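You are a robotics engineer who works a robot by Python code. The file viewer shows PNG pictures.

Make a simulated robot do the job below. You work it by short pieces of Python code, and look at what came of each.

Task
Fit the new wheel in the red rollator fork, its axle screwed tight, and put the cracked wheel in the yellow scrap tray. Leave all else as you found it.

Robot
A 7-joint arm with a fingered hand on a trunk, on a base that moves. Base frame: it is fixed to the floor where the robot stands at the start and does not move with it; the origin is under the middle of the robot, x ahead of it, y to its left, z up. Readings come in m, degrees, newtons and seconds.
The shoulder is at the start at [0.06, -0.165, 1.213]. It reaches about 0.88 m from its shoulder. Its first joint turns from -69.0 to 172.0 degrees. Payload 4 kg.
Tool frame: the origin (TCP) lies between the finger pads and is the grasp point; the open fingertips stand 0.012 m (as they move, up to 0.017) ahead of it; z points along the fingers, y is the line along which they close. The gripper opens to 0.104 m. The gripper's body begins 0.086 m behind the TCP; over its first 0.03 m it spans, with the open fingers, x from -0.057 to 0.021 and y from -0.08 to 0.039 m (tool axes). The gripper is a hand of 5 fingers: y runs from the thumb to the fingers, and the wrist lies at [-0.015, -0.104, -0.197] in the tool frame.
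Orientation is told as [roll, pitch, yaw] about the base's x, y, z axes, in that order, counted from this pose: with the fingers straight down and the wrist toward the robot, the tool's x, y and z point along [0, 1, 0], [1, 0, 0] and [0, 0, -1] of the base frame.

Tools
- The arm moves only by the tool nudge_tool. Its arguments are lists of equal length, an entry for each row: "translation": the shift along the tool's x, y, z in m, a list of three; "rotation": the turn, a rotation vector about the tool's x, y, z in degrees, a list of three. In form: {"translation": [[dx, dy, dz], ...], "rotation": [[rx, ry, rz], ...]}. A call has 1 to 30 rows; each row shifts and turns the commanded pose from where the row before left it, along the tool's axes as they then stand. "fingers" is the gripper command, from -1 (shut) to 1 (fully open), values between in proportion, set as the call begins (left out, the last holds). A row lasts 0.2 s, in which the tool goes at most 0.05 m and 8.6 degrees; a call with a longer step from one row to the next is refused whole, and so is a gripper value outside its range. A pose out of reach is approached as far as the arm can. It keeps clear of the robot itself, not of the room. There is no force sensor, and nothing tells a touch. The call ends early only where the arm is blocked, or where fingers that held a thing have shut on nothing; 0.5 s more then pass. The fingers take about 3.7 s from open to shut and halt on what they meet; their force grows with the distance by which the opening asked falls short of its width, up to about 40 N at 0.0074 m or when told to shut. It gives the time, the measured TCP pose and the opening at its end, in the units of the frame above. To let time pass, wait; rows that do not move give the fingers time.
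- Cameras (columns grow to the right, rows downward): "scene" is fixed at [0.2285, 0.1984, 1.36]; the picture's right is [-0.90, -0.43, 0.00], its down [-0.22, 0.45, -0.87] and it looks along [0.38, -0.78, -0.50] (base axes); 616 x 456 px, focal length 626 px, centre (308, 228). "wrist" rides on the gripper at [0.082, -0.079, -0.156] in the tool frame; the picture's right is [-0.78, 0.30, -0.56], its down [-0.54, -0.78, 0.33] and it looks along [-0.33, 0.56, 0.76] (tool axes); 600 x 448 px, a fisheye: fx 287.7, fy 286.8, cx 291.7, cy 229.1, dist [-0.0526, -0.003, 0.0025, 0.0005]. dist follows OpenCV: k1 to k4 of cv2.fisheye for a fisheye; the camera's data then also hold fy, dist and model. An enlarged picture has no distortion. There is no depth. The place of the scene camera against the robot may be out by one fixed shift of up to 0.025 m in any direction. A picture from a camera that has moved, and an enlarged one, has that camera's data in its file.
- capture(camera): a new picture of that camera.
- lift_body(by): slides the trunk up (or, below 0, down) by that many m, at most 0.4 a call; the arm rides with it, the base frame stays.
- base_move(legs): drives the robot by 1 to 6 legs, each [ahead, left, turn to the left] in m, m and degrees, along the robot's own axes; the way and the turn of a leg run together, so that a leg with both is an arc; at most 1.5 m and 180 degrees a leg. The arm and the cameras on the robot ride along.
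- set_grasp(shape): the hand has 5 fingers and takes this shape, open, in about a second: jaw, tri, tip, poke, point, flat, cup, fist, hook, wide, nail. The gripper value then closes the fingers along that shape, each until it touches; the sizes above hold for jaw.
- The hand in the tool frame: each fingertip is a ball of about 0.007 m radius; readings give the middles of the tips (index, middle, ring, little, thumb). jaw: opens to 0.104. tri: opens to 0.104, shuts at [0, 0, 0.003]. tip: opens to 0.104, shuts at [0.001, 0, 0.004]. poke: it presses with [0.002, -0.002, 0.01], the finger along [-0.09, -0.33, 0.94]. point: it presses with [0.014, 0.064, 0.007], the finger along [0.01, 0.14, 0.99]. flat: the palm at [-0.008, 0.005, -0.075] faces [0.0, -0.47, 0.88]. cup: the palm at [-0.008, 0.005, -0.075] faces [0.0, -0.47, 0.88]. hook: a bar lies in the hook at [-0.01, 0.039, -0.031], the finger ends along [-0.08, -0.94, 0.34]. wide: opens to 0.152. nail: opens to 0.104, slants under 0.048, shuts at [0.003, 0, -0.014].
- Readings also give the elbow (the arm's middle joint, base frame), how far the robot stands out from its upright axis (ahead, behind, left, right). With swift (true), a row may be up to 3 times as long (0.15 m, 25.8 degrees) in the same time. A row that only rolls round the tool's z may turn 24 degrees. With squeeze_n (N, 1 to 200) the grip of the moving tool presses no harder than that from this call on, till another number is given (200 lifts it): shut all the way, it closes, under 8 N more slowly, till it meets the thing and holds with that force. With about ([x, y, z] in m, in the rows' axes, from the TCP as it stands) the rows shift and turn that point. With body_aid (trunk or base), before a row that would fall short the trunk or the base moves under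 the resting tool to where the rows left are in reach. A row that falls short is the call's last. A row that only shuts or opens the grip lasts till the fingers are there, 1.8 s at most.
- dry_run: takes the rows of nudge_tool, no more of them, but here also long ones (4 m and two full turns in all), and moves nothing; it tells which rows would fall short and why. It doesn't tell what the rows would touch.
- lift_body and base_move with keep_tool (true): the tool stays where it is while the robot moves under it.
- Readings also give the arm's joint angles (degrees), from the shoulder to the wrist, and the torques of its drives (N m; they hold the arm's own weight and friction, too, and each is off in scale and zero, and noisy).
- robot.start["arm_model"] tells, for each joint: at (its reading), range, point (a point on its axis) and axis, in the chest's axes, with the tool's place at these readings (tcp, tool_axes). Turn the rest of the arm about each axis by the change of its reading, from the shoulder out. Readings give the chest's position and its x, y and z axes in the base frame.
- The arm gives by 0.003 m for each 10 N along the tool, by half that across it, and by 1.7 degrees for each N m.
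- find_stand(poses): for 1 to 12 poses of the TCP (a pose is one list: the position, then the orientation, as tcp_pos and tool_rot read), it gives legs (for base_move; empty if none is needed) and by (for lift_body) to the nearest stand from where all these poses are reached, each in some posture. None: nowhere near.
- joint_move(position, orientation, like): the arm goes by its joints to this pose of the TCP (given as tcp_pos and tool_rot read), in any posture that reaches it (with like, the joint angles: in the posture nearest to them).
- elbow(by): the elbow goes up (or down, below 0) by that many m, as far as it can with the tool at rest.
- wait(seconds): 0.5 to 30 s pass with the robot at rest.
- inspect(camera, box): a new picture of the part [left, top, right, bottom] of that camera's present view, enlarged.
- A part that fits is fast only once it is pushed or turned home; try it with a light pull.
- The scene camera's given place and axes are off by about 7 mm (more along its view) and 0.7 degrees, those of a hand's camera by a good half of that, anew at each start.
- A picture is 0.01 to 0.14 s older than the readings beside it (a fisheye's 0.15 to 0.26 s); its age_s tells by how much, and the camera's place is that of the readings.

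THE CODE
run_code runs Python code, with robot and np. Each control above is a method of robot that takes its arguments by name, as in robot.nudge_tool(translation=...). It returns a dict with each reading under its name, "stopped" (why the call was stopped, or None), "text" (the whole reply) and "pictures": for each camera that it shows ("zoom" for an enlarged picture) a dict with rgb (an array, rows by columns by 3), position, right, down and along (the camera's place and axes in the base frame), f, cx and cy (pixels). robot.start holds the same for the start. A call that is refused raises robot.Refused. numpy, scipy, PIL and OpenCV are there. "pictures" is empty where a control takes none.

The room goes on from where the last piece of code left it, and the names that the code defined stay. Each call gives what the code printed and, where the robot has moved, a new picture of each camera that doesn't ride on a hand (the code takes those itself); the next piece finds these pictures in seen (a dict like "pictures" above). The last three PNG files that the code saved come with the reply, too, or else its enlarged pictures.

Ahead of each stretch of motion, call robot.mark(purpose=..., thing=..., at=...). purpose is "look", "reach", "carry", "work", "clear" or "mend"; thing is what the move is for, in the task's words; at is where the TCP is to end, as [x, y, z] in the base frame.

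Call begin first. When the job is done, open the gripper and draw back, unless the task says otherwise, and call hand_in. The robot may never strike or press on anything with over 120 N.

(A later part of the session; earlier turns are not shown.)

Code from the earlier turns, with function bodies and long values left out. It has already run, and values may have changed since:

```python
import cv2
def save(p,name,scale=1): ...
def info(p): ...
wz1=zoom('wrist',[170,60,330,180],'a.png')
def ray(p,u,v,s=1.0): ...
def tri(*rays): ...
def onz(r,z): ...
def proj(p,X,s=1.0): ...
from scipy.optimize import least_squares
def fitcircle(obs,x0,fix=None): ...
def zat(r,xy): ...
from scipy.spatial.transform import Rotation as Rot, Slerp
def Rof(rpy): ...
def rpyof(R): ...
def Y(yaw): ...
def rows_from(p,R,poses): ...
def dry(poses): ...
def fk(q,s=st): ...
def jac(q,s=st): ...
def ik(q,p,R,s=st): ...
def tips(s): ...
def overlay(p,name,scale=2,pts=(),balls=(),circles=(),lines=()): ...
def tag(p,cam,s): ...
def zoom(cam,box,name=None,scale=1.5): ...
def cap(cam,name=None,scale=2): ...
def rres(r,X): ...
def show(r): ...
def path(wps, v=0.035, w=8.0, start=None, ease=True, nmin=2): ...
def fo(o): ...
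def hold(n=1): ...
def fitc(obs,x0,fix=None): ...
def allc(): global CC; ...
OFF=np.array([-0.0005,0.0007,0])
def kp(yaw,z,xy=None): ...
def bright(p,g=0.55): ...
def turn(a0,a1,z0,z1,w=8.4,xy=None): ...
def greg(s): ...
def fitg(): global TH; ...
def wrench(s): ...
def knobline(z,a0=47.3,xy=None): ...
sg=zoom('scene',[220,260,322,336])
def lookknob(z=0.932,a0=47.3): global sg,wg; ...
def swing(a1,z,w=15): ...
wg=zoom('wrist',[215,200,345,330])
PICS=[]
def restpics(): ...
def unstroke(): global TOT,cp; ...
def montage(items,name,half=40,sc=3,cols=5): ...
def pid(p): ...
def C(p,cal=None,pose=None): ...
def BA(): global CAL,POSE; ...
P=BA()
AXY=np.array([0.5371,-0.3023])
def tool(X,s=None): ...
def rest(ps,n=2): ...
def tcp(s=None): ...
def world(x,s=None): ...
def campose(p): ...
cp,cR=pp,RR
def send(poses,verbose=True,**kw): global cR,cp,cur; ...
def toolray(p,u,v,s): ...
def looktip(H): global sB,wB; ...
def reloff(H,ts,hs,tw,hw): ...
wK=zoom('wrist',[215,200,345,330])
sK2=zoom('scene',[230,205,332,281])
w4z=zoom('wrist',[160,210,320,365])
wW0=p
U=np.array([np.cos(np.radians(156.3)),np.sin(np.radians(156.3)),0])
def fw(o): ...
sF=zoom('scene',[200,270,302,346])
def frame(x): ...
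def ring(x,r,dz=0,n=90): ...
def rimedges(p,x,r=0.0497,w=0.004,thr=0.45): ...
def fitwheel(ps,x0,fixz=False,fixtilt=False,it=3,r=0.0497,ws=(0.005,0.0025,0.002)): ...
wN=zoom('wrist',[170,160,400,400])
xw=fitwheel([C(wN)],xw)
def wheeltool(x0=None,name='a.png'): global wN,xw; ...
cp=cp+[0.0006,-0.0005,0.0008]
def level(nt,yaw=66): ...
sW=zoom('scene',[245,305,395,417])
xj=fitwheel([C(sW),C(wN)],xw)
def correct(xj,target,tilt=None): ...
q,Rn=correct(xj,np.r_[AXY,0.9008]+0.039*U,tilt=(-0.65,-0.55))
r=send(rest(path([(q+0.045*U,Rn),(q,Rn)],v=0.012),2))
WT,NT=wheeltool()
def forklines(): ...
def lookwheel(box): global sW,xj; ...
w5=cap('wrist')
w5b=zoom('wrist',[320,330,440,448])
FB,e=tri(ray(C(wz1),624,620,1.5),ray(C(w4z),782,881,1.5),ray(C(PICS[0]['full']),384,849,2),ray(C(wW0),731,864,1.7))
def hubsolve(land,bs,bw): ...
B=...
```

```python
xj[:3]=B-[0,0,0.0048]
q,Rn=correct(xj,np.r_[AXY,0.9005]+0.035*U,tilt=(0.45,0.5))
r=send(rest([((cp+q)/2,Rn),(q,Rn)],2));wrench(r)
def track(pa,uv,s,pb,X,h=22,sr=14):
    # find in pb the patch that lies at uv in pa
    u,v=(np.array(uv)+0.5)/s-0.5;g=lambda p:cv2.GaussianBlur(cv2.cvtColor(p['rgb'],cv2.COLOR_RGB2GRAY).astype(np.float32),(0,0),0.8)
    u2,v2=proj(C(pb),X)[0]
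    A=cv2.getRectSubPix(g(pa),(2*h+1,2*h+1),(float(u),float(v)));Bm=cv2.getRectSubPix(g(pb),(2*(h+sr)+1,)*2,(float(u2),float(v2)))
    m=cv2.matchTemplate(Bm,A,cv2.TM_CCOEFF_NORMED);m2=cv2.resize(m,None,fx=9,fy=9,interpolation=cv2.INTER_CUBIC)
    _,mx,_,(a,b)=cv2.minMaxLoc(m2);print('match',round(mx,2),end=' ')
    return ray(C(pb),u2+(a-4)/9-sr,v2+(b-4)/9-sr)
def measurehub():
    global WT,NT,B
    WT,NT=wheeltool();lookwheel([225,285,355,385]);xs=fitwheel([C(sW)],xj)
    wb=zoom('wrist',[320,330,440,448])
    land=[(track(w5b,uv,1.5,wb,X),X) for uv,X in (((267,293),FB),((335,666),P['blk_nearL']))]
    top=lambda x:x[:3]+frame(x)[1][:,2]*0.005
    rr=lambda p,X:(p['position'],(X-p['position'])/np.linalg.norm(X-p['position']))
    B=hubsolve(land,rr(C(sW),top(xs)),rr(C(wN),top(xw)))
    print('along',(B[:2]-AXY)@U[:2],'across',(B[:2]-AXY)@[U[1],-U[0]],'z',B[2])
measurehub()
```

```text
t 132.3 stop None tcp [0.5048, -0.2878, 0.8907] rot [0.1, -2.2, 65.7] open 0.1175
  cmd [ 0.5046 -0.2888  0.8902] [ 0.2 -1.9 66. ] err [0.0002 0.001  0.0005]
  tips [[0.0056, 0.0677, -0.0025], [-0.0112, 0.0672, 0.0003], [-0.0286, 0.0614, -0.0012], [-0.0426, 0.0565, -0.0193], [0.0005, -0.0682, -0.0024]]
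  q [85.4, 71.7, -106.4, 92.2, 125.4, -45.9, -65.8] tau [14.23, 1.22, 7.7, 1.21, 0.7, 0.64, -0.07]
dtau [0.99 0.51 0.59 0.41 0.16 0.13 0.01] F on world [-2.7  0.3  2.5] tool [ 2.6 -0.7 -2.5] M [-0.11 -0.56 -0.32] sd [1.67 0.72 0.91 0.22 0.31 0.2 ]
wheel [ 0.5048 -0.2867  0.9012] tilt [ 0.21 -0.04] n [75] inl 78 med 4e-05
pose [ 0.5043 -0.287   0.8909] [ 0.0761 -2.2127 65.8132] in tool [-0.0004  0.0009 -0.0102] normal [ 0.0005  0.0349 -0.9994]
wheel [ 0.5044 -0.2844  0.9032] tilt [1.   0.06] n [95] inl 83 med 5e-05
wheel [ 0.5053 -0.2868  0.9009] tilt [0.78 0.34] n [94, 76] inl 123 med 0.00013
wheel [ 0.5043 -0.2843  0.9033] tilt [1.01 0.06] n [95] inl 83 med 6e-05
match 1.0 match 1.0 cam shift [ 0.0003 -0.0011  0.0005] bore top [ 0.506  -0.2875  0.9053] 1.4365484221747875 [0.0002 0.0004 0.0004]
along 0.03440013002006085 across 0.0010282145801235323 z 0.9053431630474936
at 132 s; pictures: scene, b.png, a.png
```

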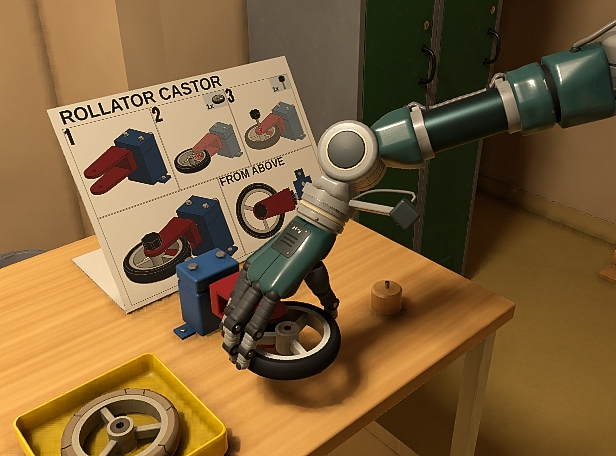

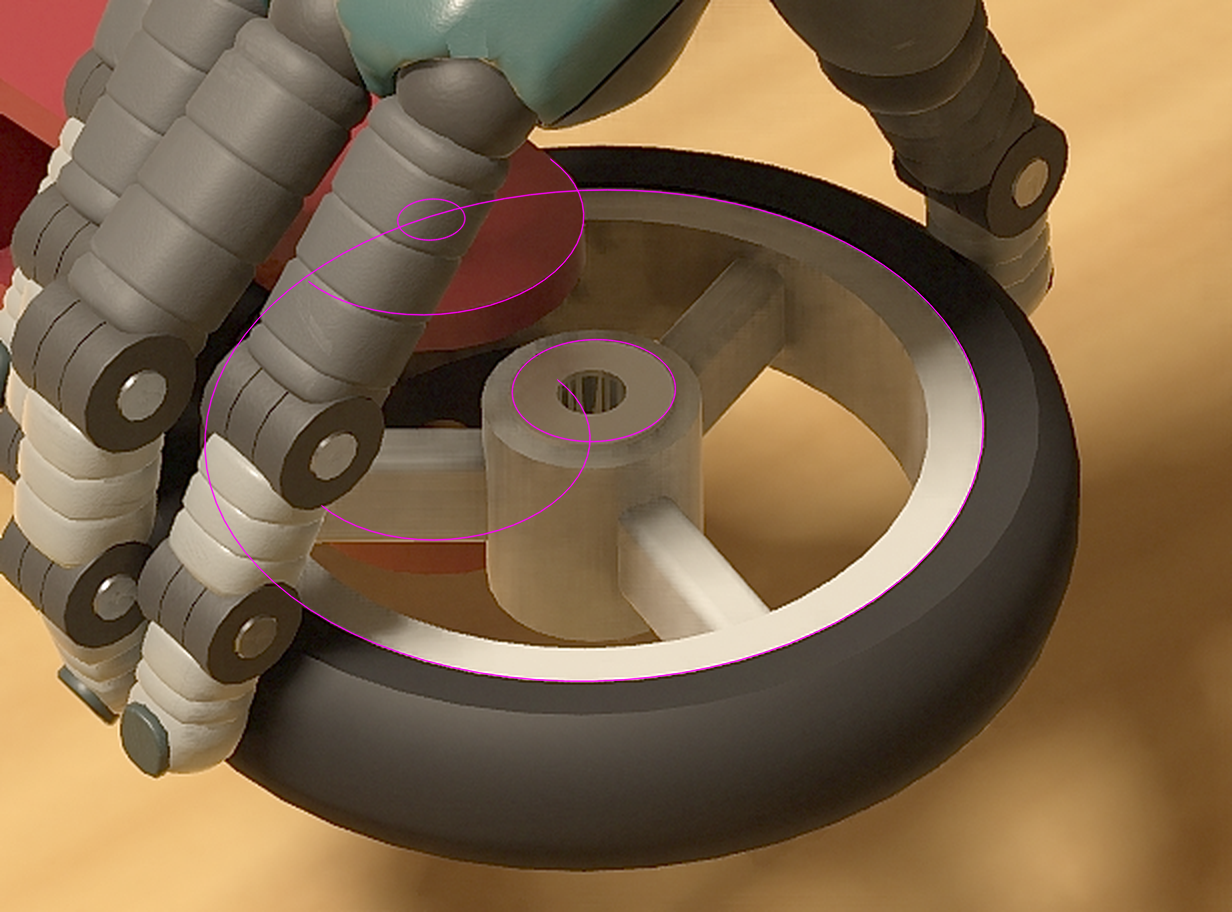

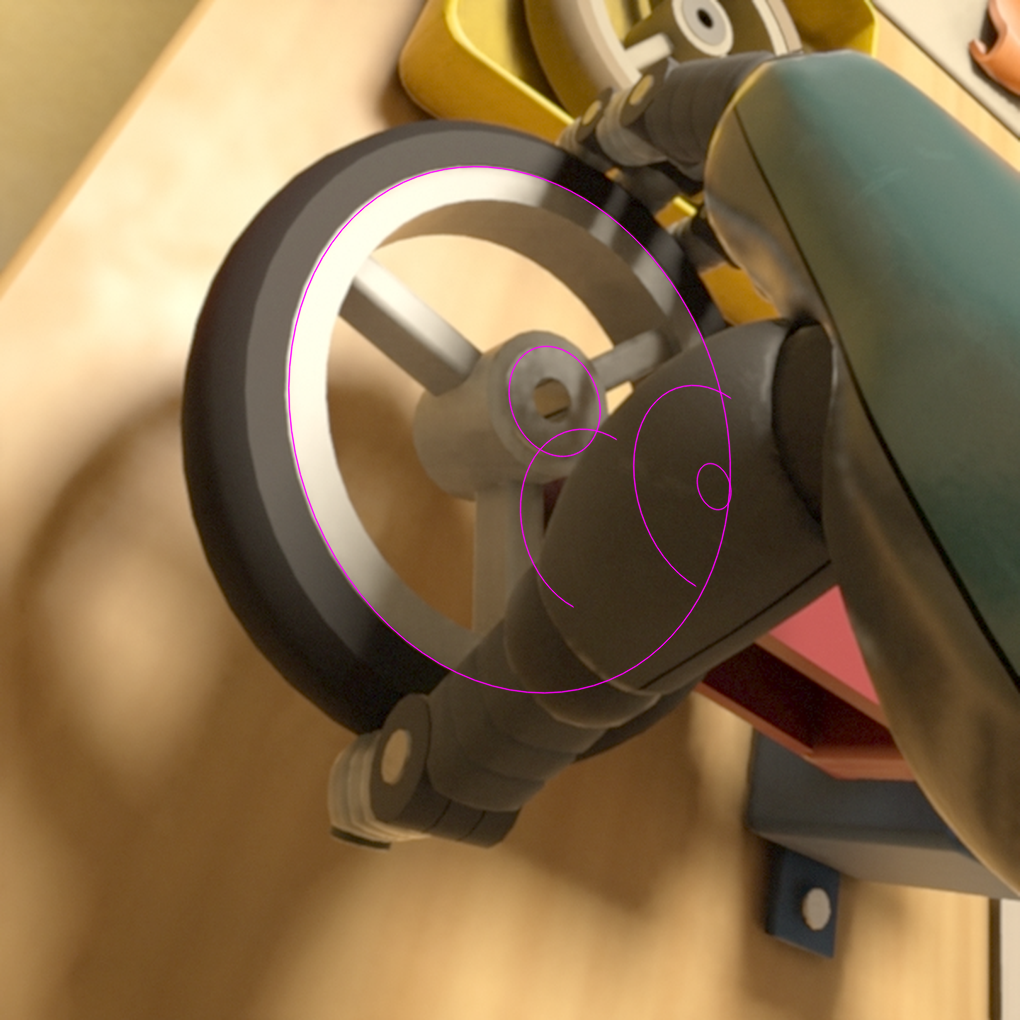

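```python
q=cp+np.r_[AXY-B[:2],0];c0=cp.copy();W0=WT.copy()
robot.mark(purpose='carry',thing='new wheel (hub between the fork plates)',at=q.tolist())
r=send([(c0+(q-c0)*f,cR) for f in(0.06,0.14,0.22,0.3)]);F=wrench(r)
WT,NT=wheeltool()
if abs(WT[0]-W0[0])<0.0015:
    r=send(rest([(c0+(q-c0)*f,cR) for f in(0.42,0.58,0.74,0.87,0.95,1.0)],2));wrench(r)
    WT,NT=wheeltool()
lookwheel([210,270,332,370])
```

```text
t 133.6 stop None tcp [0.5133, -0.2929, 0.8912] rot [0.1, -2.2, 65.8] open 0.1174
  cmd [ 0.514  -0.2933  0.8902] [ 0.2 -1.9 66. ] err [-0.0007  0.0004  0.001 ]
  tips [[0.0056, 0.0677, -0.0025], [-0.0112, 0.0658, -0.0001], [-0.0275, 0.0602, 0.0003], [-0.0426, 0.0565, -0.0193], [0.0009, -0.067, -0.0028]]
  q [84.9, 70.3, -105.7, 89.5, 126.6, -47.0, -67.2] tau [14.05, 1.24, 7.4, 0.91, 0.57, 0.73, -0.07]
dtau [0.38 0.42 0.28 0.19 0.02 0.24 0.01] F on world [-2.1  0.5  1. ] tool [ 2.1 -0.4 -1. ] M [-0.17 -0.55 -0.38] sd [1.69 0.71 0.9  0.22 0.32 0.2 ]
wheel [ 0.5137 -0.2918  0.9   ] tilt [0.51 0.65] n [76] inl 77 med 6e-05
pose [ 0.5138 -0.2919  0.8902] [ 0.0755 -2.1121 65.862 ] in tool [ 0.0001  0.0004 -0.0098] normal [-0.0127  0.0334 -0.9994]
t 135.2 stop None tcp [0.5353, -0.3036, 0.8908] rot [0.1, -2.2, 65.7] open 0.116
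  cmd [ 0.5357 -0.3036  0.8902] [ 0.2 -1.9 66. ] err [-0.0004 -0.      0.0006]
  tips [[0.0056, 0.0677, -0.0025], [-0.0112, 0.0658, -0.0001], [-0.027, 0.0615, -0.0002], [-0.0426, 0.0565, -0.0193], [-0.0006, -0.0684, -0.0035]]
  q [83.7, 67.5, -104.0, 83.3, 128.9, -49.6, -70.2] tau [15.07, 1.52, 7.64, 0.19, 0.63, 0.63, -0.12]
dtau [ 0.55  0.42  0.55 -0.36  0.05  0.17 -0.04] F on world [ 0.3 -0.9  1. ] tool [-0.7 -0.7 -1. ] M [ 0.16 -0.09  0.01] sd [1.77 0.69 0.89 0.22 0.33 0.21]
wheel [ 0.5354 -0.3028  0.9009] tilt [0.09 0.31] n [77] inl 78 med 4e-05
pose [ 0.5347 -0.3028  0.8909] [ 0.1463 -2.2322 65.7598] in tool [-0.0006  0.0006 -0.01  ] normal [-0.0031  0.0397 -0.9992]
wheel [ 0.5323 -0.2954  0.9073] tilt [1.14 0.22] n [92] inl 78 med 0.0001
wheel [ 0.5358 -0.3028  0.9006] tilt [0.52 0.55] n [83, 77] inl 138 med 0.00014
at 135 s; pictures: scene, b.png, a.png
```

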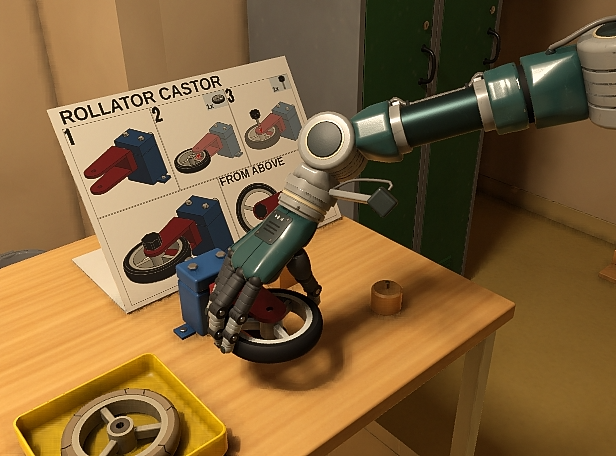

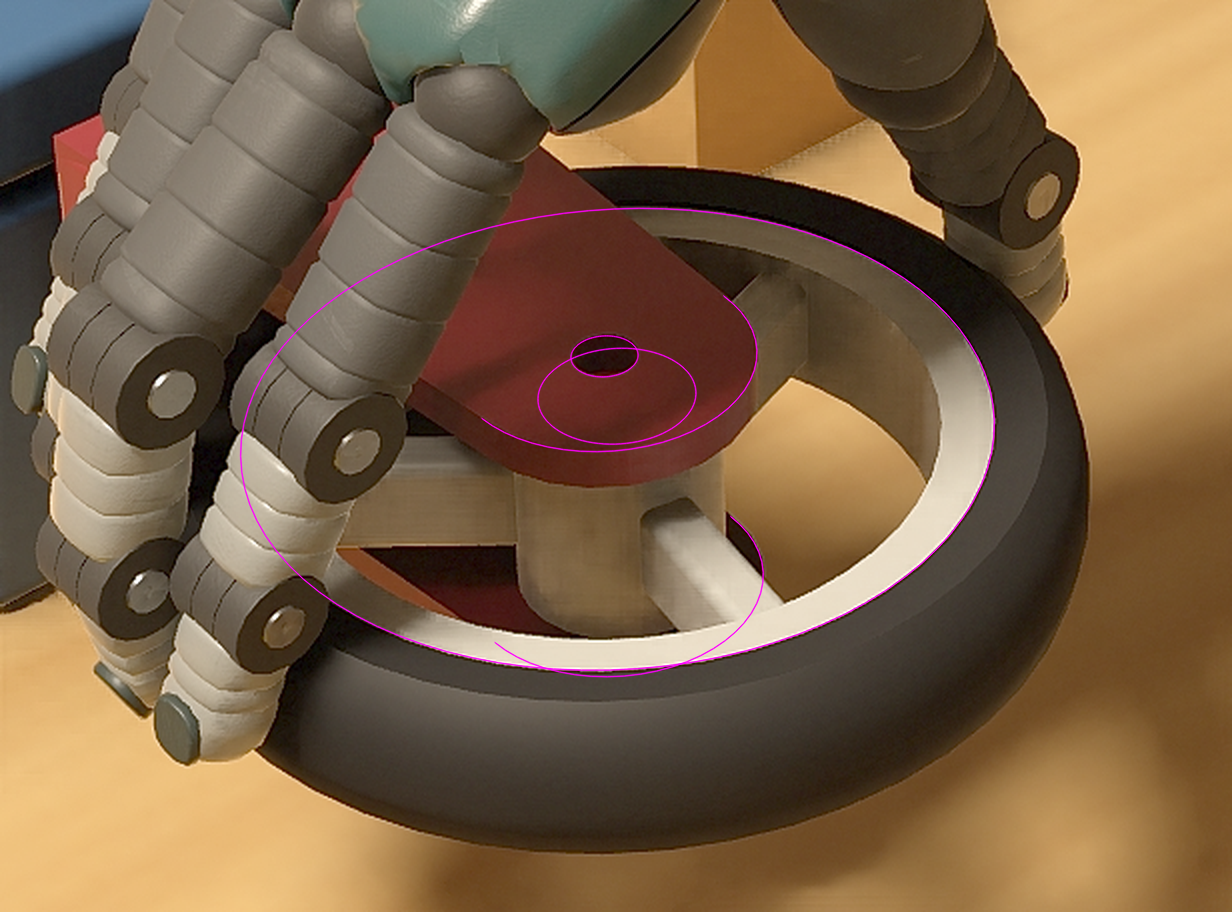

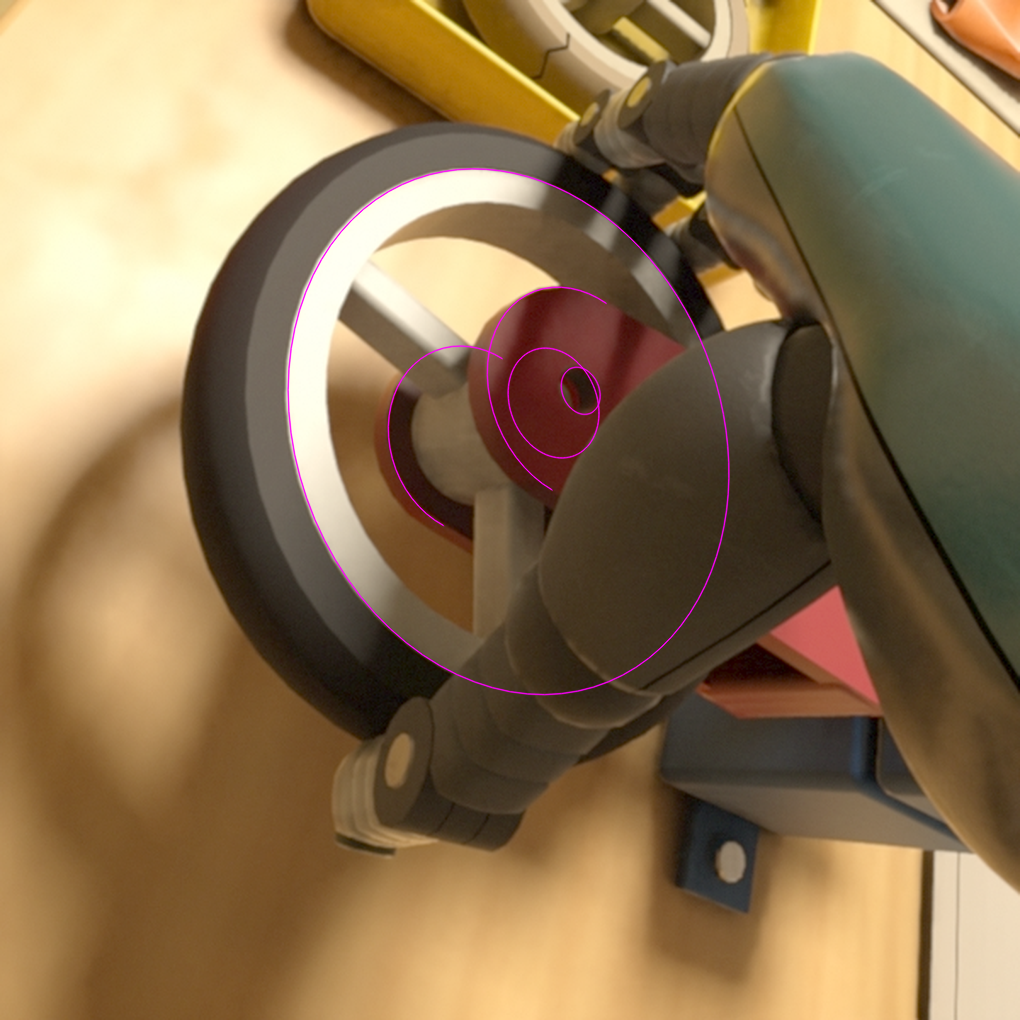

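```python
def scenewheel(name='b.png'):
    global sW
    sW=zoom('scene',[215,268,325,368]);x=fitwheel([C(sW)],[*AXY,0.9004,0,0],fixz=True,ws=(0.003,0.002,0.0015))
    overlay(bright(C(sW),.6),name,2,lines=[ring(np.r_[AXY,0.9004,0,0],.0497)]);print('off',(x[:2]-AXY)*1000);return x
x=scenewheel()
d=AXY-(x[:2]+xj[:2])/2;print(d)
r=send(rest([(cp+np.r_[d,-0.0002],cR)],2))
WT,NT=wheeltool();x=scenewheel()
p=zoom('wrist',[262,228,338,304]);save(bright(p,.45),'c.png',1.5)
```

```text
wheel [ 0.5361 -0.303   0.9004] tilt [0.48 0.33] n [82] inl 80 med 6e-05
off [-0.9969 -0.7463]
[0.0012 0.0006]
t 135.9 stop None tcp [0.5374, -0.3039, 0.8925] rot [0.1, -2.2, 65.7] open 0.1162
  cmd [ 0.5369 -0.303   0.89  ] [ 0.2 -1.9 66. ] err [ 0.0005 -0.0009  0.0025]
  tips [[0.0056, 0.0677, -0.0025], [-0.0112, 0.0658, -0.0001], [-0.027, 0.0615, -0.0002], [-0.0426, 0.0565, -0.0193], [-0.0006, -0.0684, -0.0035]]
  q [83.7, 67.3, -103.9, 82.9, 129.0, -49.7, -70.3] tau [14.85, 0.48, 7.42, 0.17, 0.62, 0.72, -0.13]
wheel [ 0.5379 -0.3035  0.9007] tilt [-0.04  0.3 ] n [77] inl 78 med 4e-05
pose [ 0.5374 -0.3034  0.8907] [ 0.0395 -2.1178 65.764 ] in tool [-0.0005  0.0004 -0.01  ] normal [-0.0038  0.0398 -0.9992]
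wheel [ 0.5377 -0.3032  0.9004] tilt [0.53 0.46] n [80] inl 80 med 6e-05
off [ 0.5593 -0.902 ]
at 136 s; pictures: scene, a.png, b.png, c.png
```

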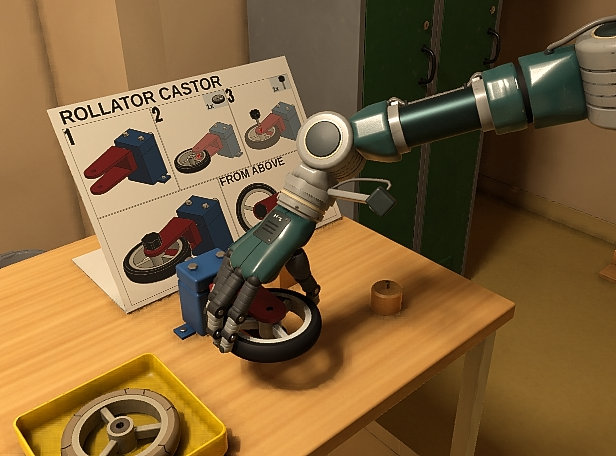

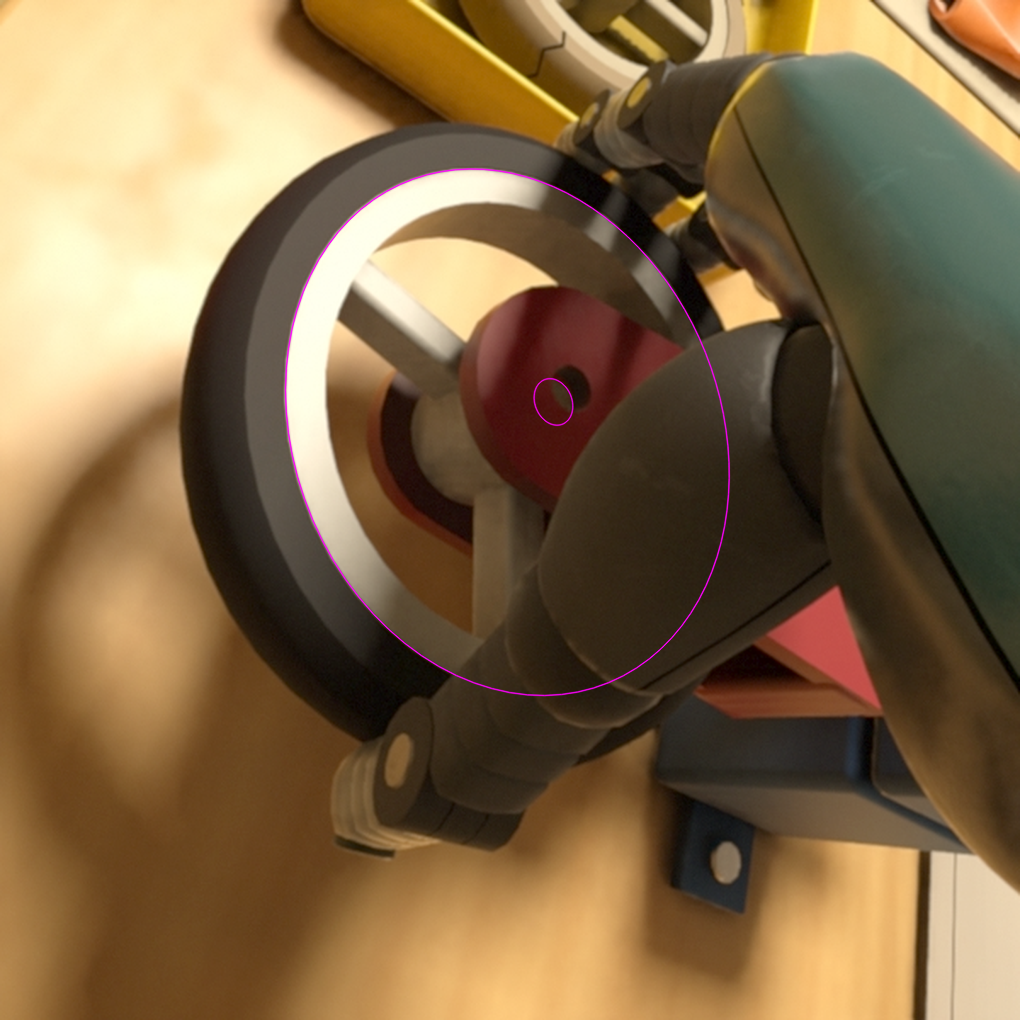

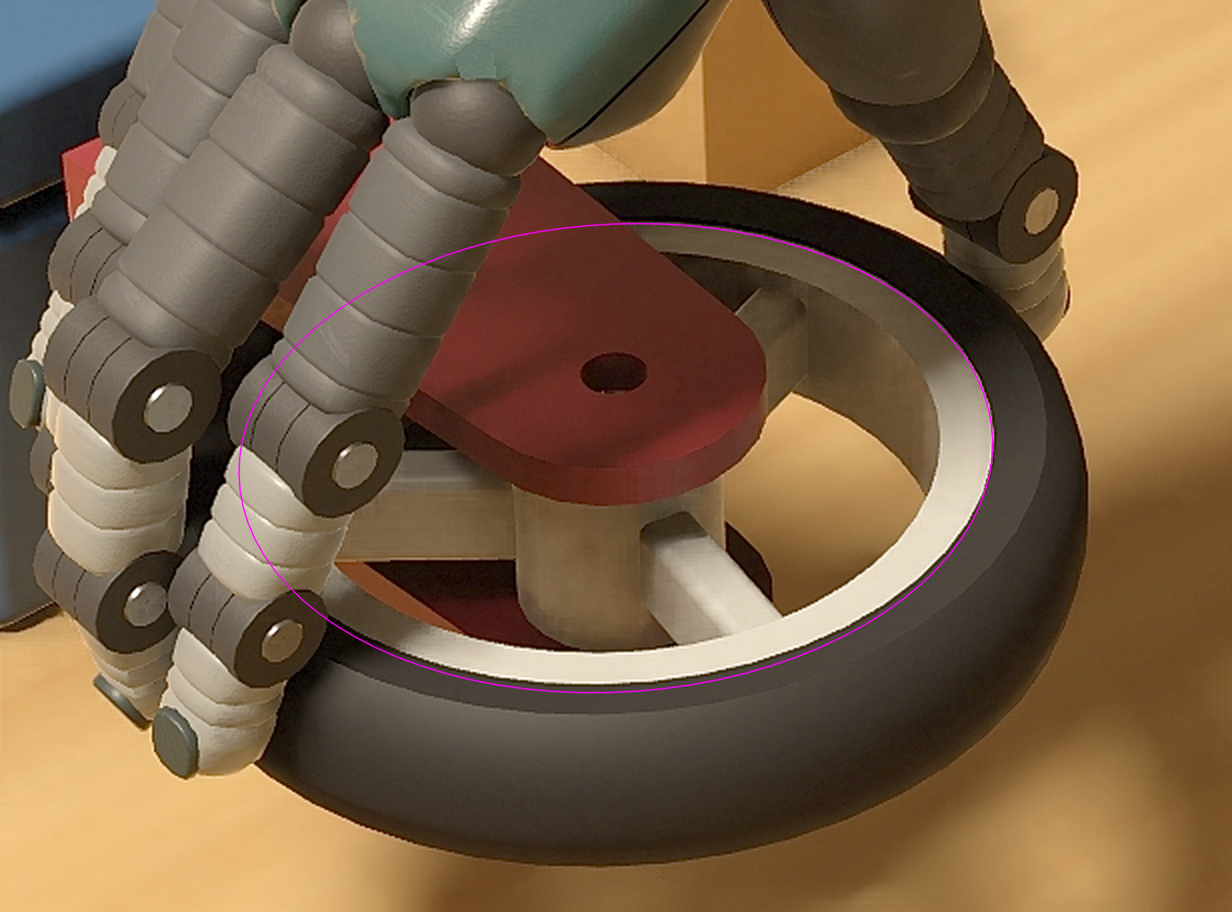

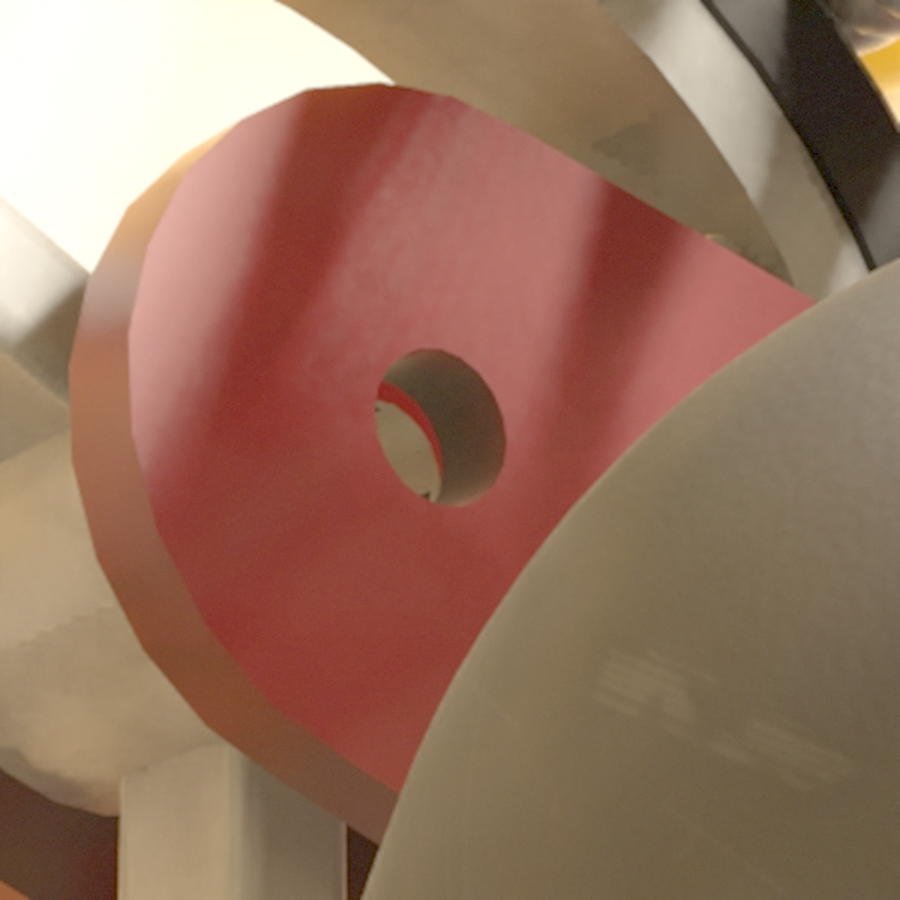

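```python
robot.mark(purpose='clear',thing='new wheel',at=(cp+[0,0,0.07]).tolist())
r=send(hold(1),fingers=fw(0.142))
WT,NT=wheeltool();x=scenewheel()
p=zoom('wrist',[262,228,338,304]);save(bright(p,.45),'c.png',1.5)
```

```text
t 137.3 stop None tcp [0.5377, -0.3038, 0.8926] rot [0.1, -2.2, 65.7] open 0.1418
  cmd [ 0.5369 -0.303   0.89  ] [ 0.2 -1.9 66. ] err [ 0.0008 -0.0008  0.0026]
  tips [[0.0068, 0.0783, -0.0098], [-0.0108, 0.0777, -0.0099], [-0.0275, 0.0781, -0.0122], [-0.0437, 0.0727, -0.0318], [-0.0002, -0.0801, -0.0113]]
  q [83.7, 67.3, -103.8, 82.9, 129.0, -49.7, -70.3] tau [14.6, 1.02, 7.1, 0.77, 0.61, 0.48, -0.05]
wheel [ 0.538  -0.3036  0.9006] tilt [-0.17  0.25] n [78] inl 80 med 5e-05
pose [ 0.5376 -0.3033  0.8909] [ 0.0282 -2.1498 65.781 ] in tool [-0.0005  0.0002 -0.0097] normal [-0.0022  0.0421 -0.9991]
wheel [ 0.5379 -0.3032  0.9004] tilt [0.38 0.38] n [83] inl 85 med 7e-05
off [ 0.81   -0.8548]
at 137 s; pictures: scene, a.png, b.png, c.png
```

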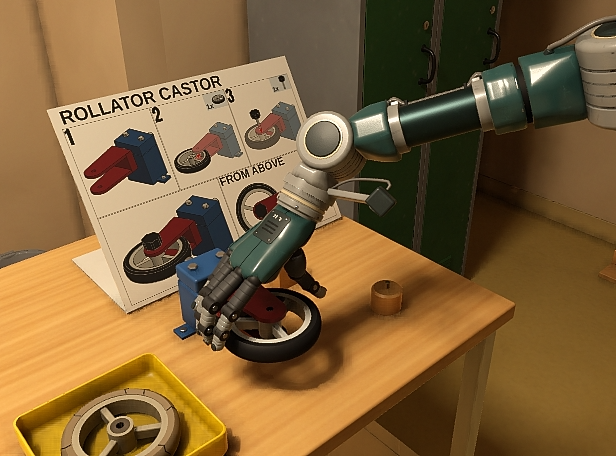

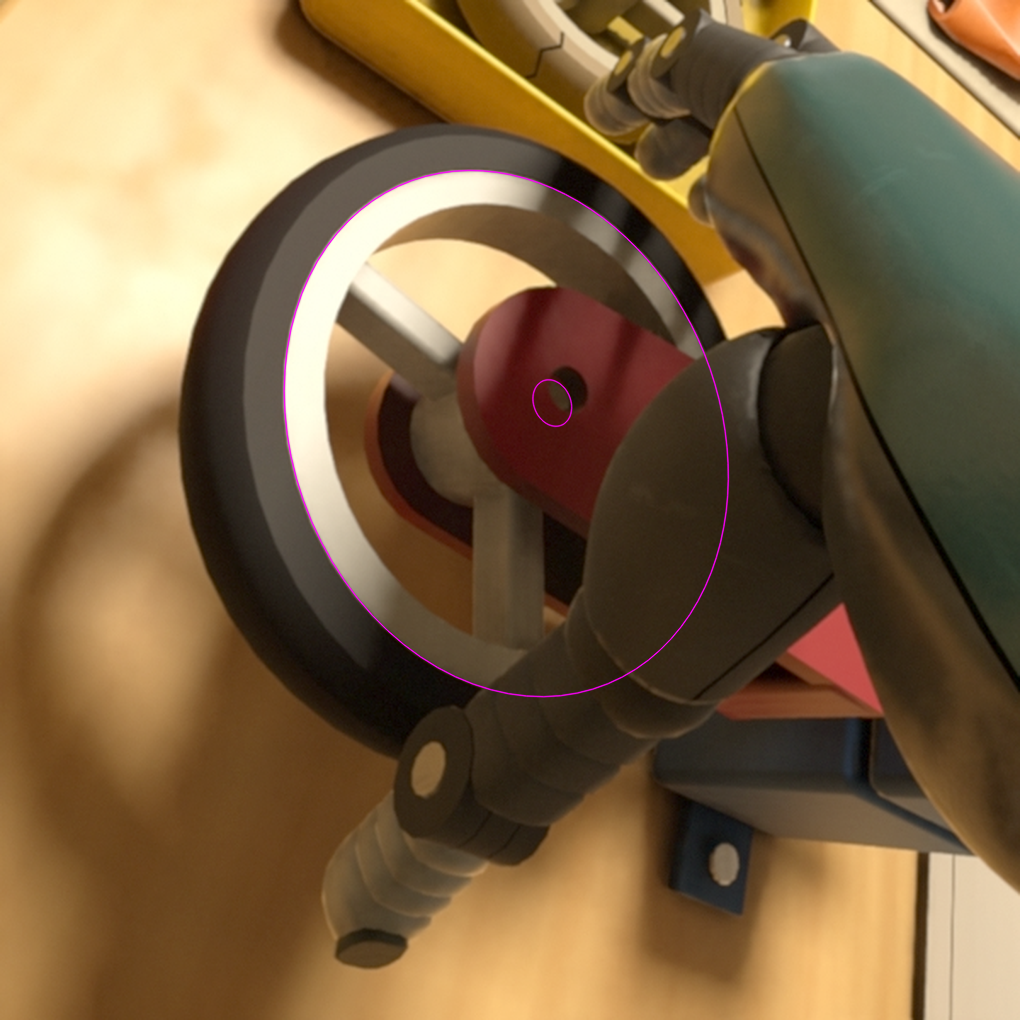

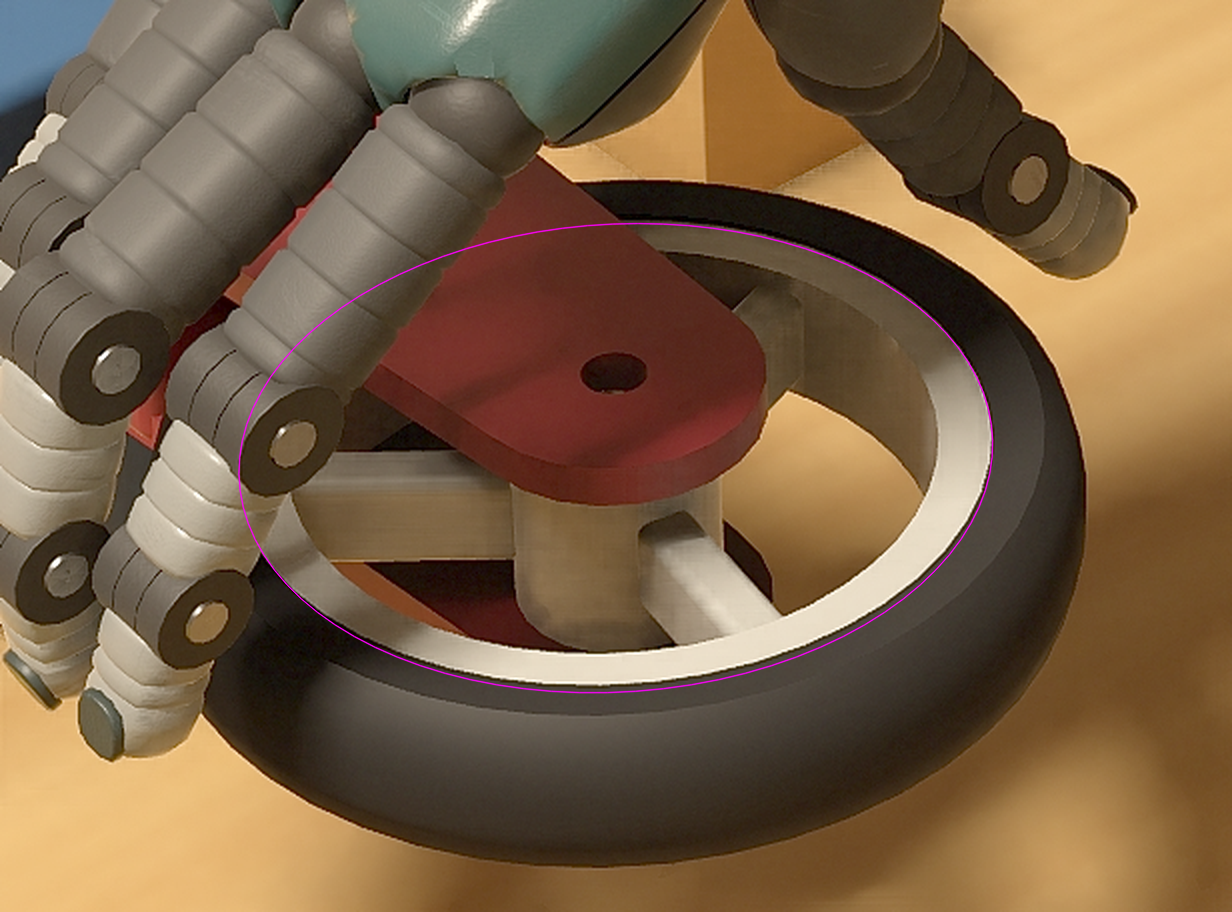

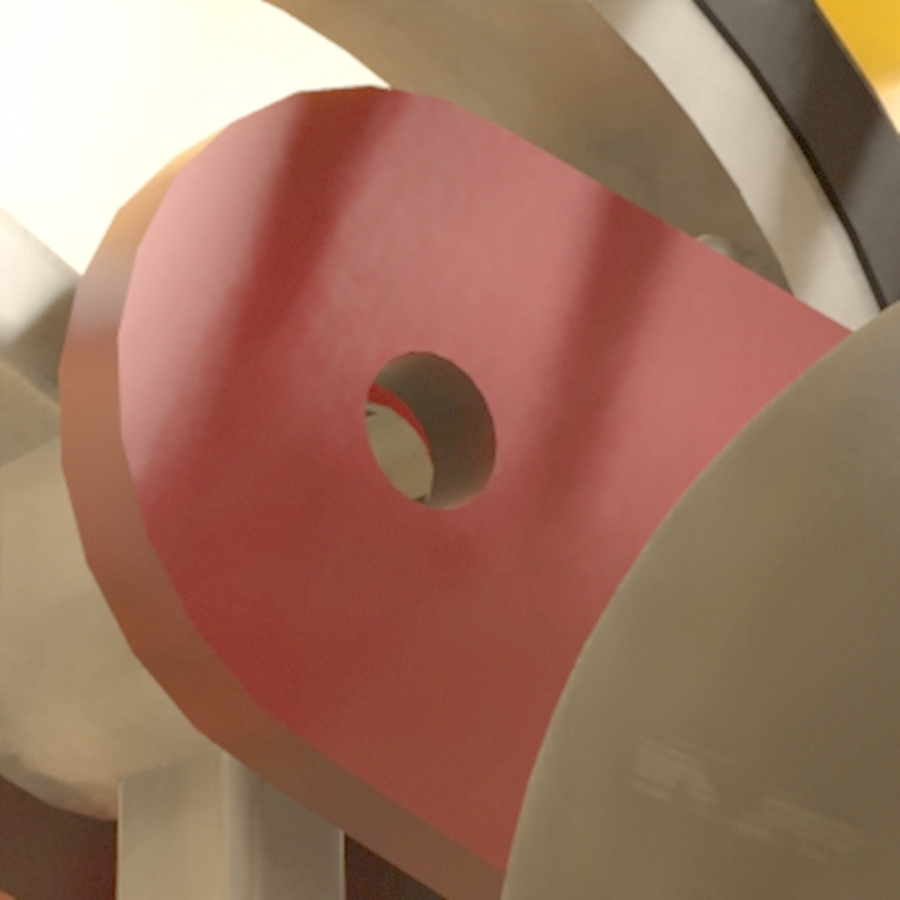

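```python
KT,e=tri(ray(C(sK2),611,489,2),ray(C(wK),428,505,1.5));print(KT,e)
print(fitc([(sK2,2,[(626,562),(727,530),(744,466),(660,423),(540,428),(477,484),(515,545)]),(wK,1.5,[(376,356),(487,376),(557,487),(534,610),(430,658),(318,586),(297,445)])],[*KT,0.017]))
for uv in [(626,562),(727,530),(660,423),(540,428),(515,545)]:
    X=onz(ray(C(sK2),*uv,2),KT[2])[:2]-KT[:2];a=np.degrees(np.arctan2(X[1],X[0]));print(round(a%(360/7),1),end=' ')
cp=cp+[0.0006,-0.0005,0.001]
robot.mark(purpose='clear',thing='new wheel',at=[0.55,-0.335,0.965])
r=send(path([(cp+[0,0,0.045],cR),([0.541,-0.312,0.957],Y(64)),([0.55,-0.335,0.965],Y(58))],v=0.022))
robot.mark(purpose='reach',thing='axle (in the holder)',at=[*KT[:2],KT[2]-0.002])
r=robot.set_grasp(shape='tri');cur=r;show(r)
x=scenewheel()
```

```text
[ 0.6142 -0.4754  0.884 ] [0.0004, 0.0004]
(array([ 0.6143, -0.4753,  0.8842,  0.0169]), np.float64(0.00026742128546832297))
20.0 18.4 20.9 20.1 21.2 t 139.0 stop None tcp [0.5494, -0.3377, 0.9659] rot [-0.1, 0.2, 57.9] open 0.1418
  cmd [ 0.55  -0.335  0.965] [ 0.  0. 58.] err [-0.0006 -0.0027  0.0009]
  tips [[0.0068, 0.0783, -0.0098], [-0.0108, 0.0777, -0.0099], [-0.0286, 0.0789, -0.012], [-0.0437, 0.0727, -0.0318], [0.0, -0.0787, -0.011]]
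  q [92.3, 70.5, -102.2, 83.5, 122.3, -56.1, -56.9] tau [14.42, -1.49, 7.66, 0.56, 0.53, 0.66, -0.14]
t 139.9 stop None tcp [0.5493, -0.3374, 0.9657] rot [-0.2, 0.1, 58.0] open 0.1021
  cmd [ 0.55  -0.335  0.965] [ 0.  0. 58.] err [-0.0007 -0.0024  0.0007]
  tips [[0.0083, 0.0599, 0.0021], [-0.0077, 0.0594, 0.0046], [-0.0251, -0.0077, -0.0483], [-0.0367, -0.0092, -0.054], [0.0004, -0.0606, 0.0023]]
  q [92.3, 70.5, -102.3, 83.6, 122.3, -56.0, -56.9] tau [14.68, -0.71, 7.36, 0.43, 0.54, 0.59, -0.07]
wheel [ 0.538  -0.3031  0.9004] tilt [0.34 0.25] n [100] inl 94 med 0.0001
off [ 0.9397 -0.8442]
at 140 s; pictures: scene, b.png
```

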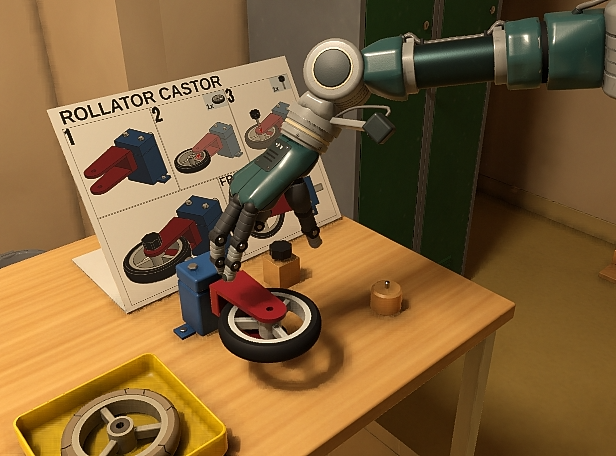

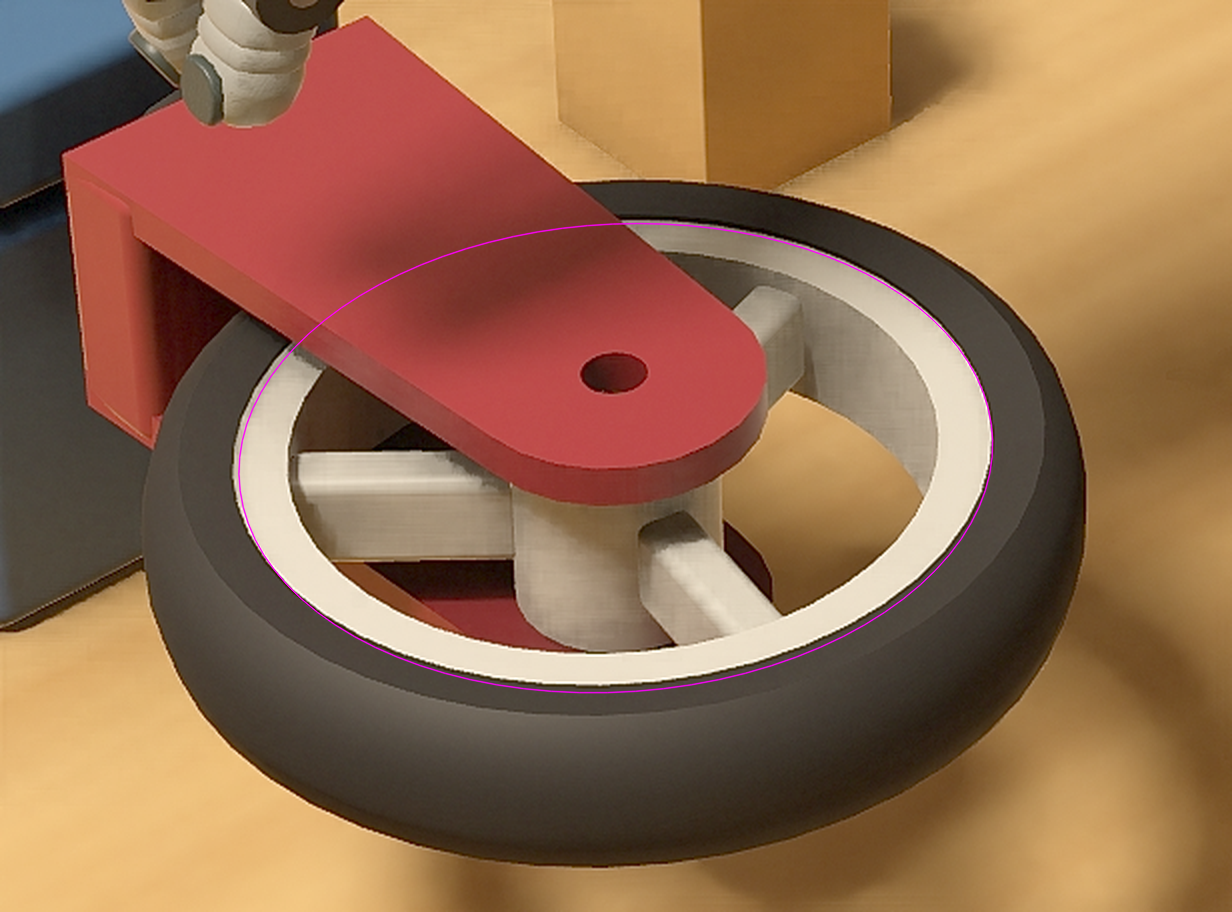

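```python
cp=cp+[-0.0006,-0.0015,0.0005]
KH=np.array([0.6143,-0.4754]);q,R=kp(20,0.882,KH)
ps=path([([0.595,-0.435,0.955],Y(30)),(q+[-0.002,0.005,0.045],Y(21)),(q+[0,0,0.025],R)],v=0.028,w=7)+[(q+[0,0,dz],R) for dz in(0.015,0.006,0.001,0)]
r=send(rest(ps,1),fingers=fo(0.05))
def lookholder():
    global wg,sg
    wg=zoom('wrist',[215,200,345,330]);pp,RR=campose(wg);print(pp)
    overlay(bright(C(wg)),'a.png',1.5,lines=[knobline(pp[2]+0.002,20,(pp+RR@OFF)[:2])])
    sg=zoom('scene',[230,205,332,281]);overlay(bright(C(sg),.7),'b.png',2,lines=[knobline(.884,20,KH)],balls=tips(cur)[[0,1,4]])
lookholder()
```

```text
t 142.7 stop None tcp [0.6143, -0.4723, 0.8804] rot [0.1, -0.4, 20.1] open 0.0496
  cmd [ 0.6135 -0.4752  0.882 ] [ 0.  0. 20.] err [ 0.0008  0.0029 -0.0016]
  tips [[0.008, 0.0322, 0.0031], [-0.0083, 0.0318, 0.0044], [-0.0247, -0.0068, -0.055], [-0.0358, -0.009, -0.062], [0.0004, -0.0333, 0.0028]]
  q [81.5, 64.9, -103.2, 59.3, 123.4, -38.7, -42.4] tau [15.48, 2.23, 5.63, -0.33, 0.24, 0.82, -0.06]
[ 0.6147 -0.4721  0.8809]
at 143 s; pictures: scene, a.png, b.png
```

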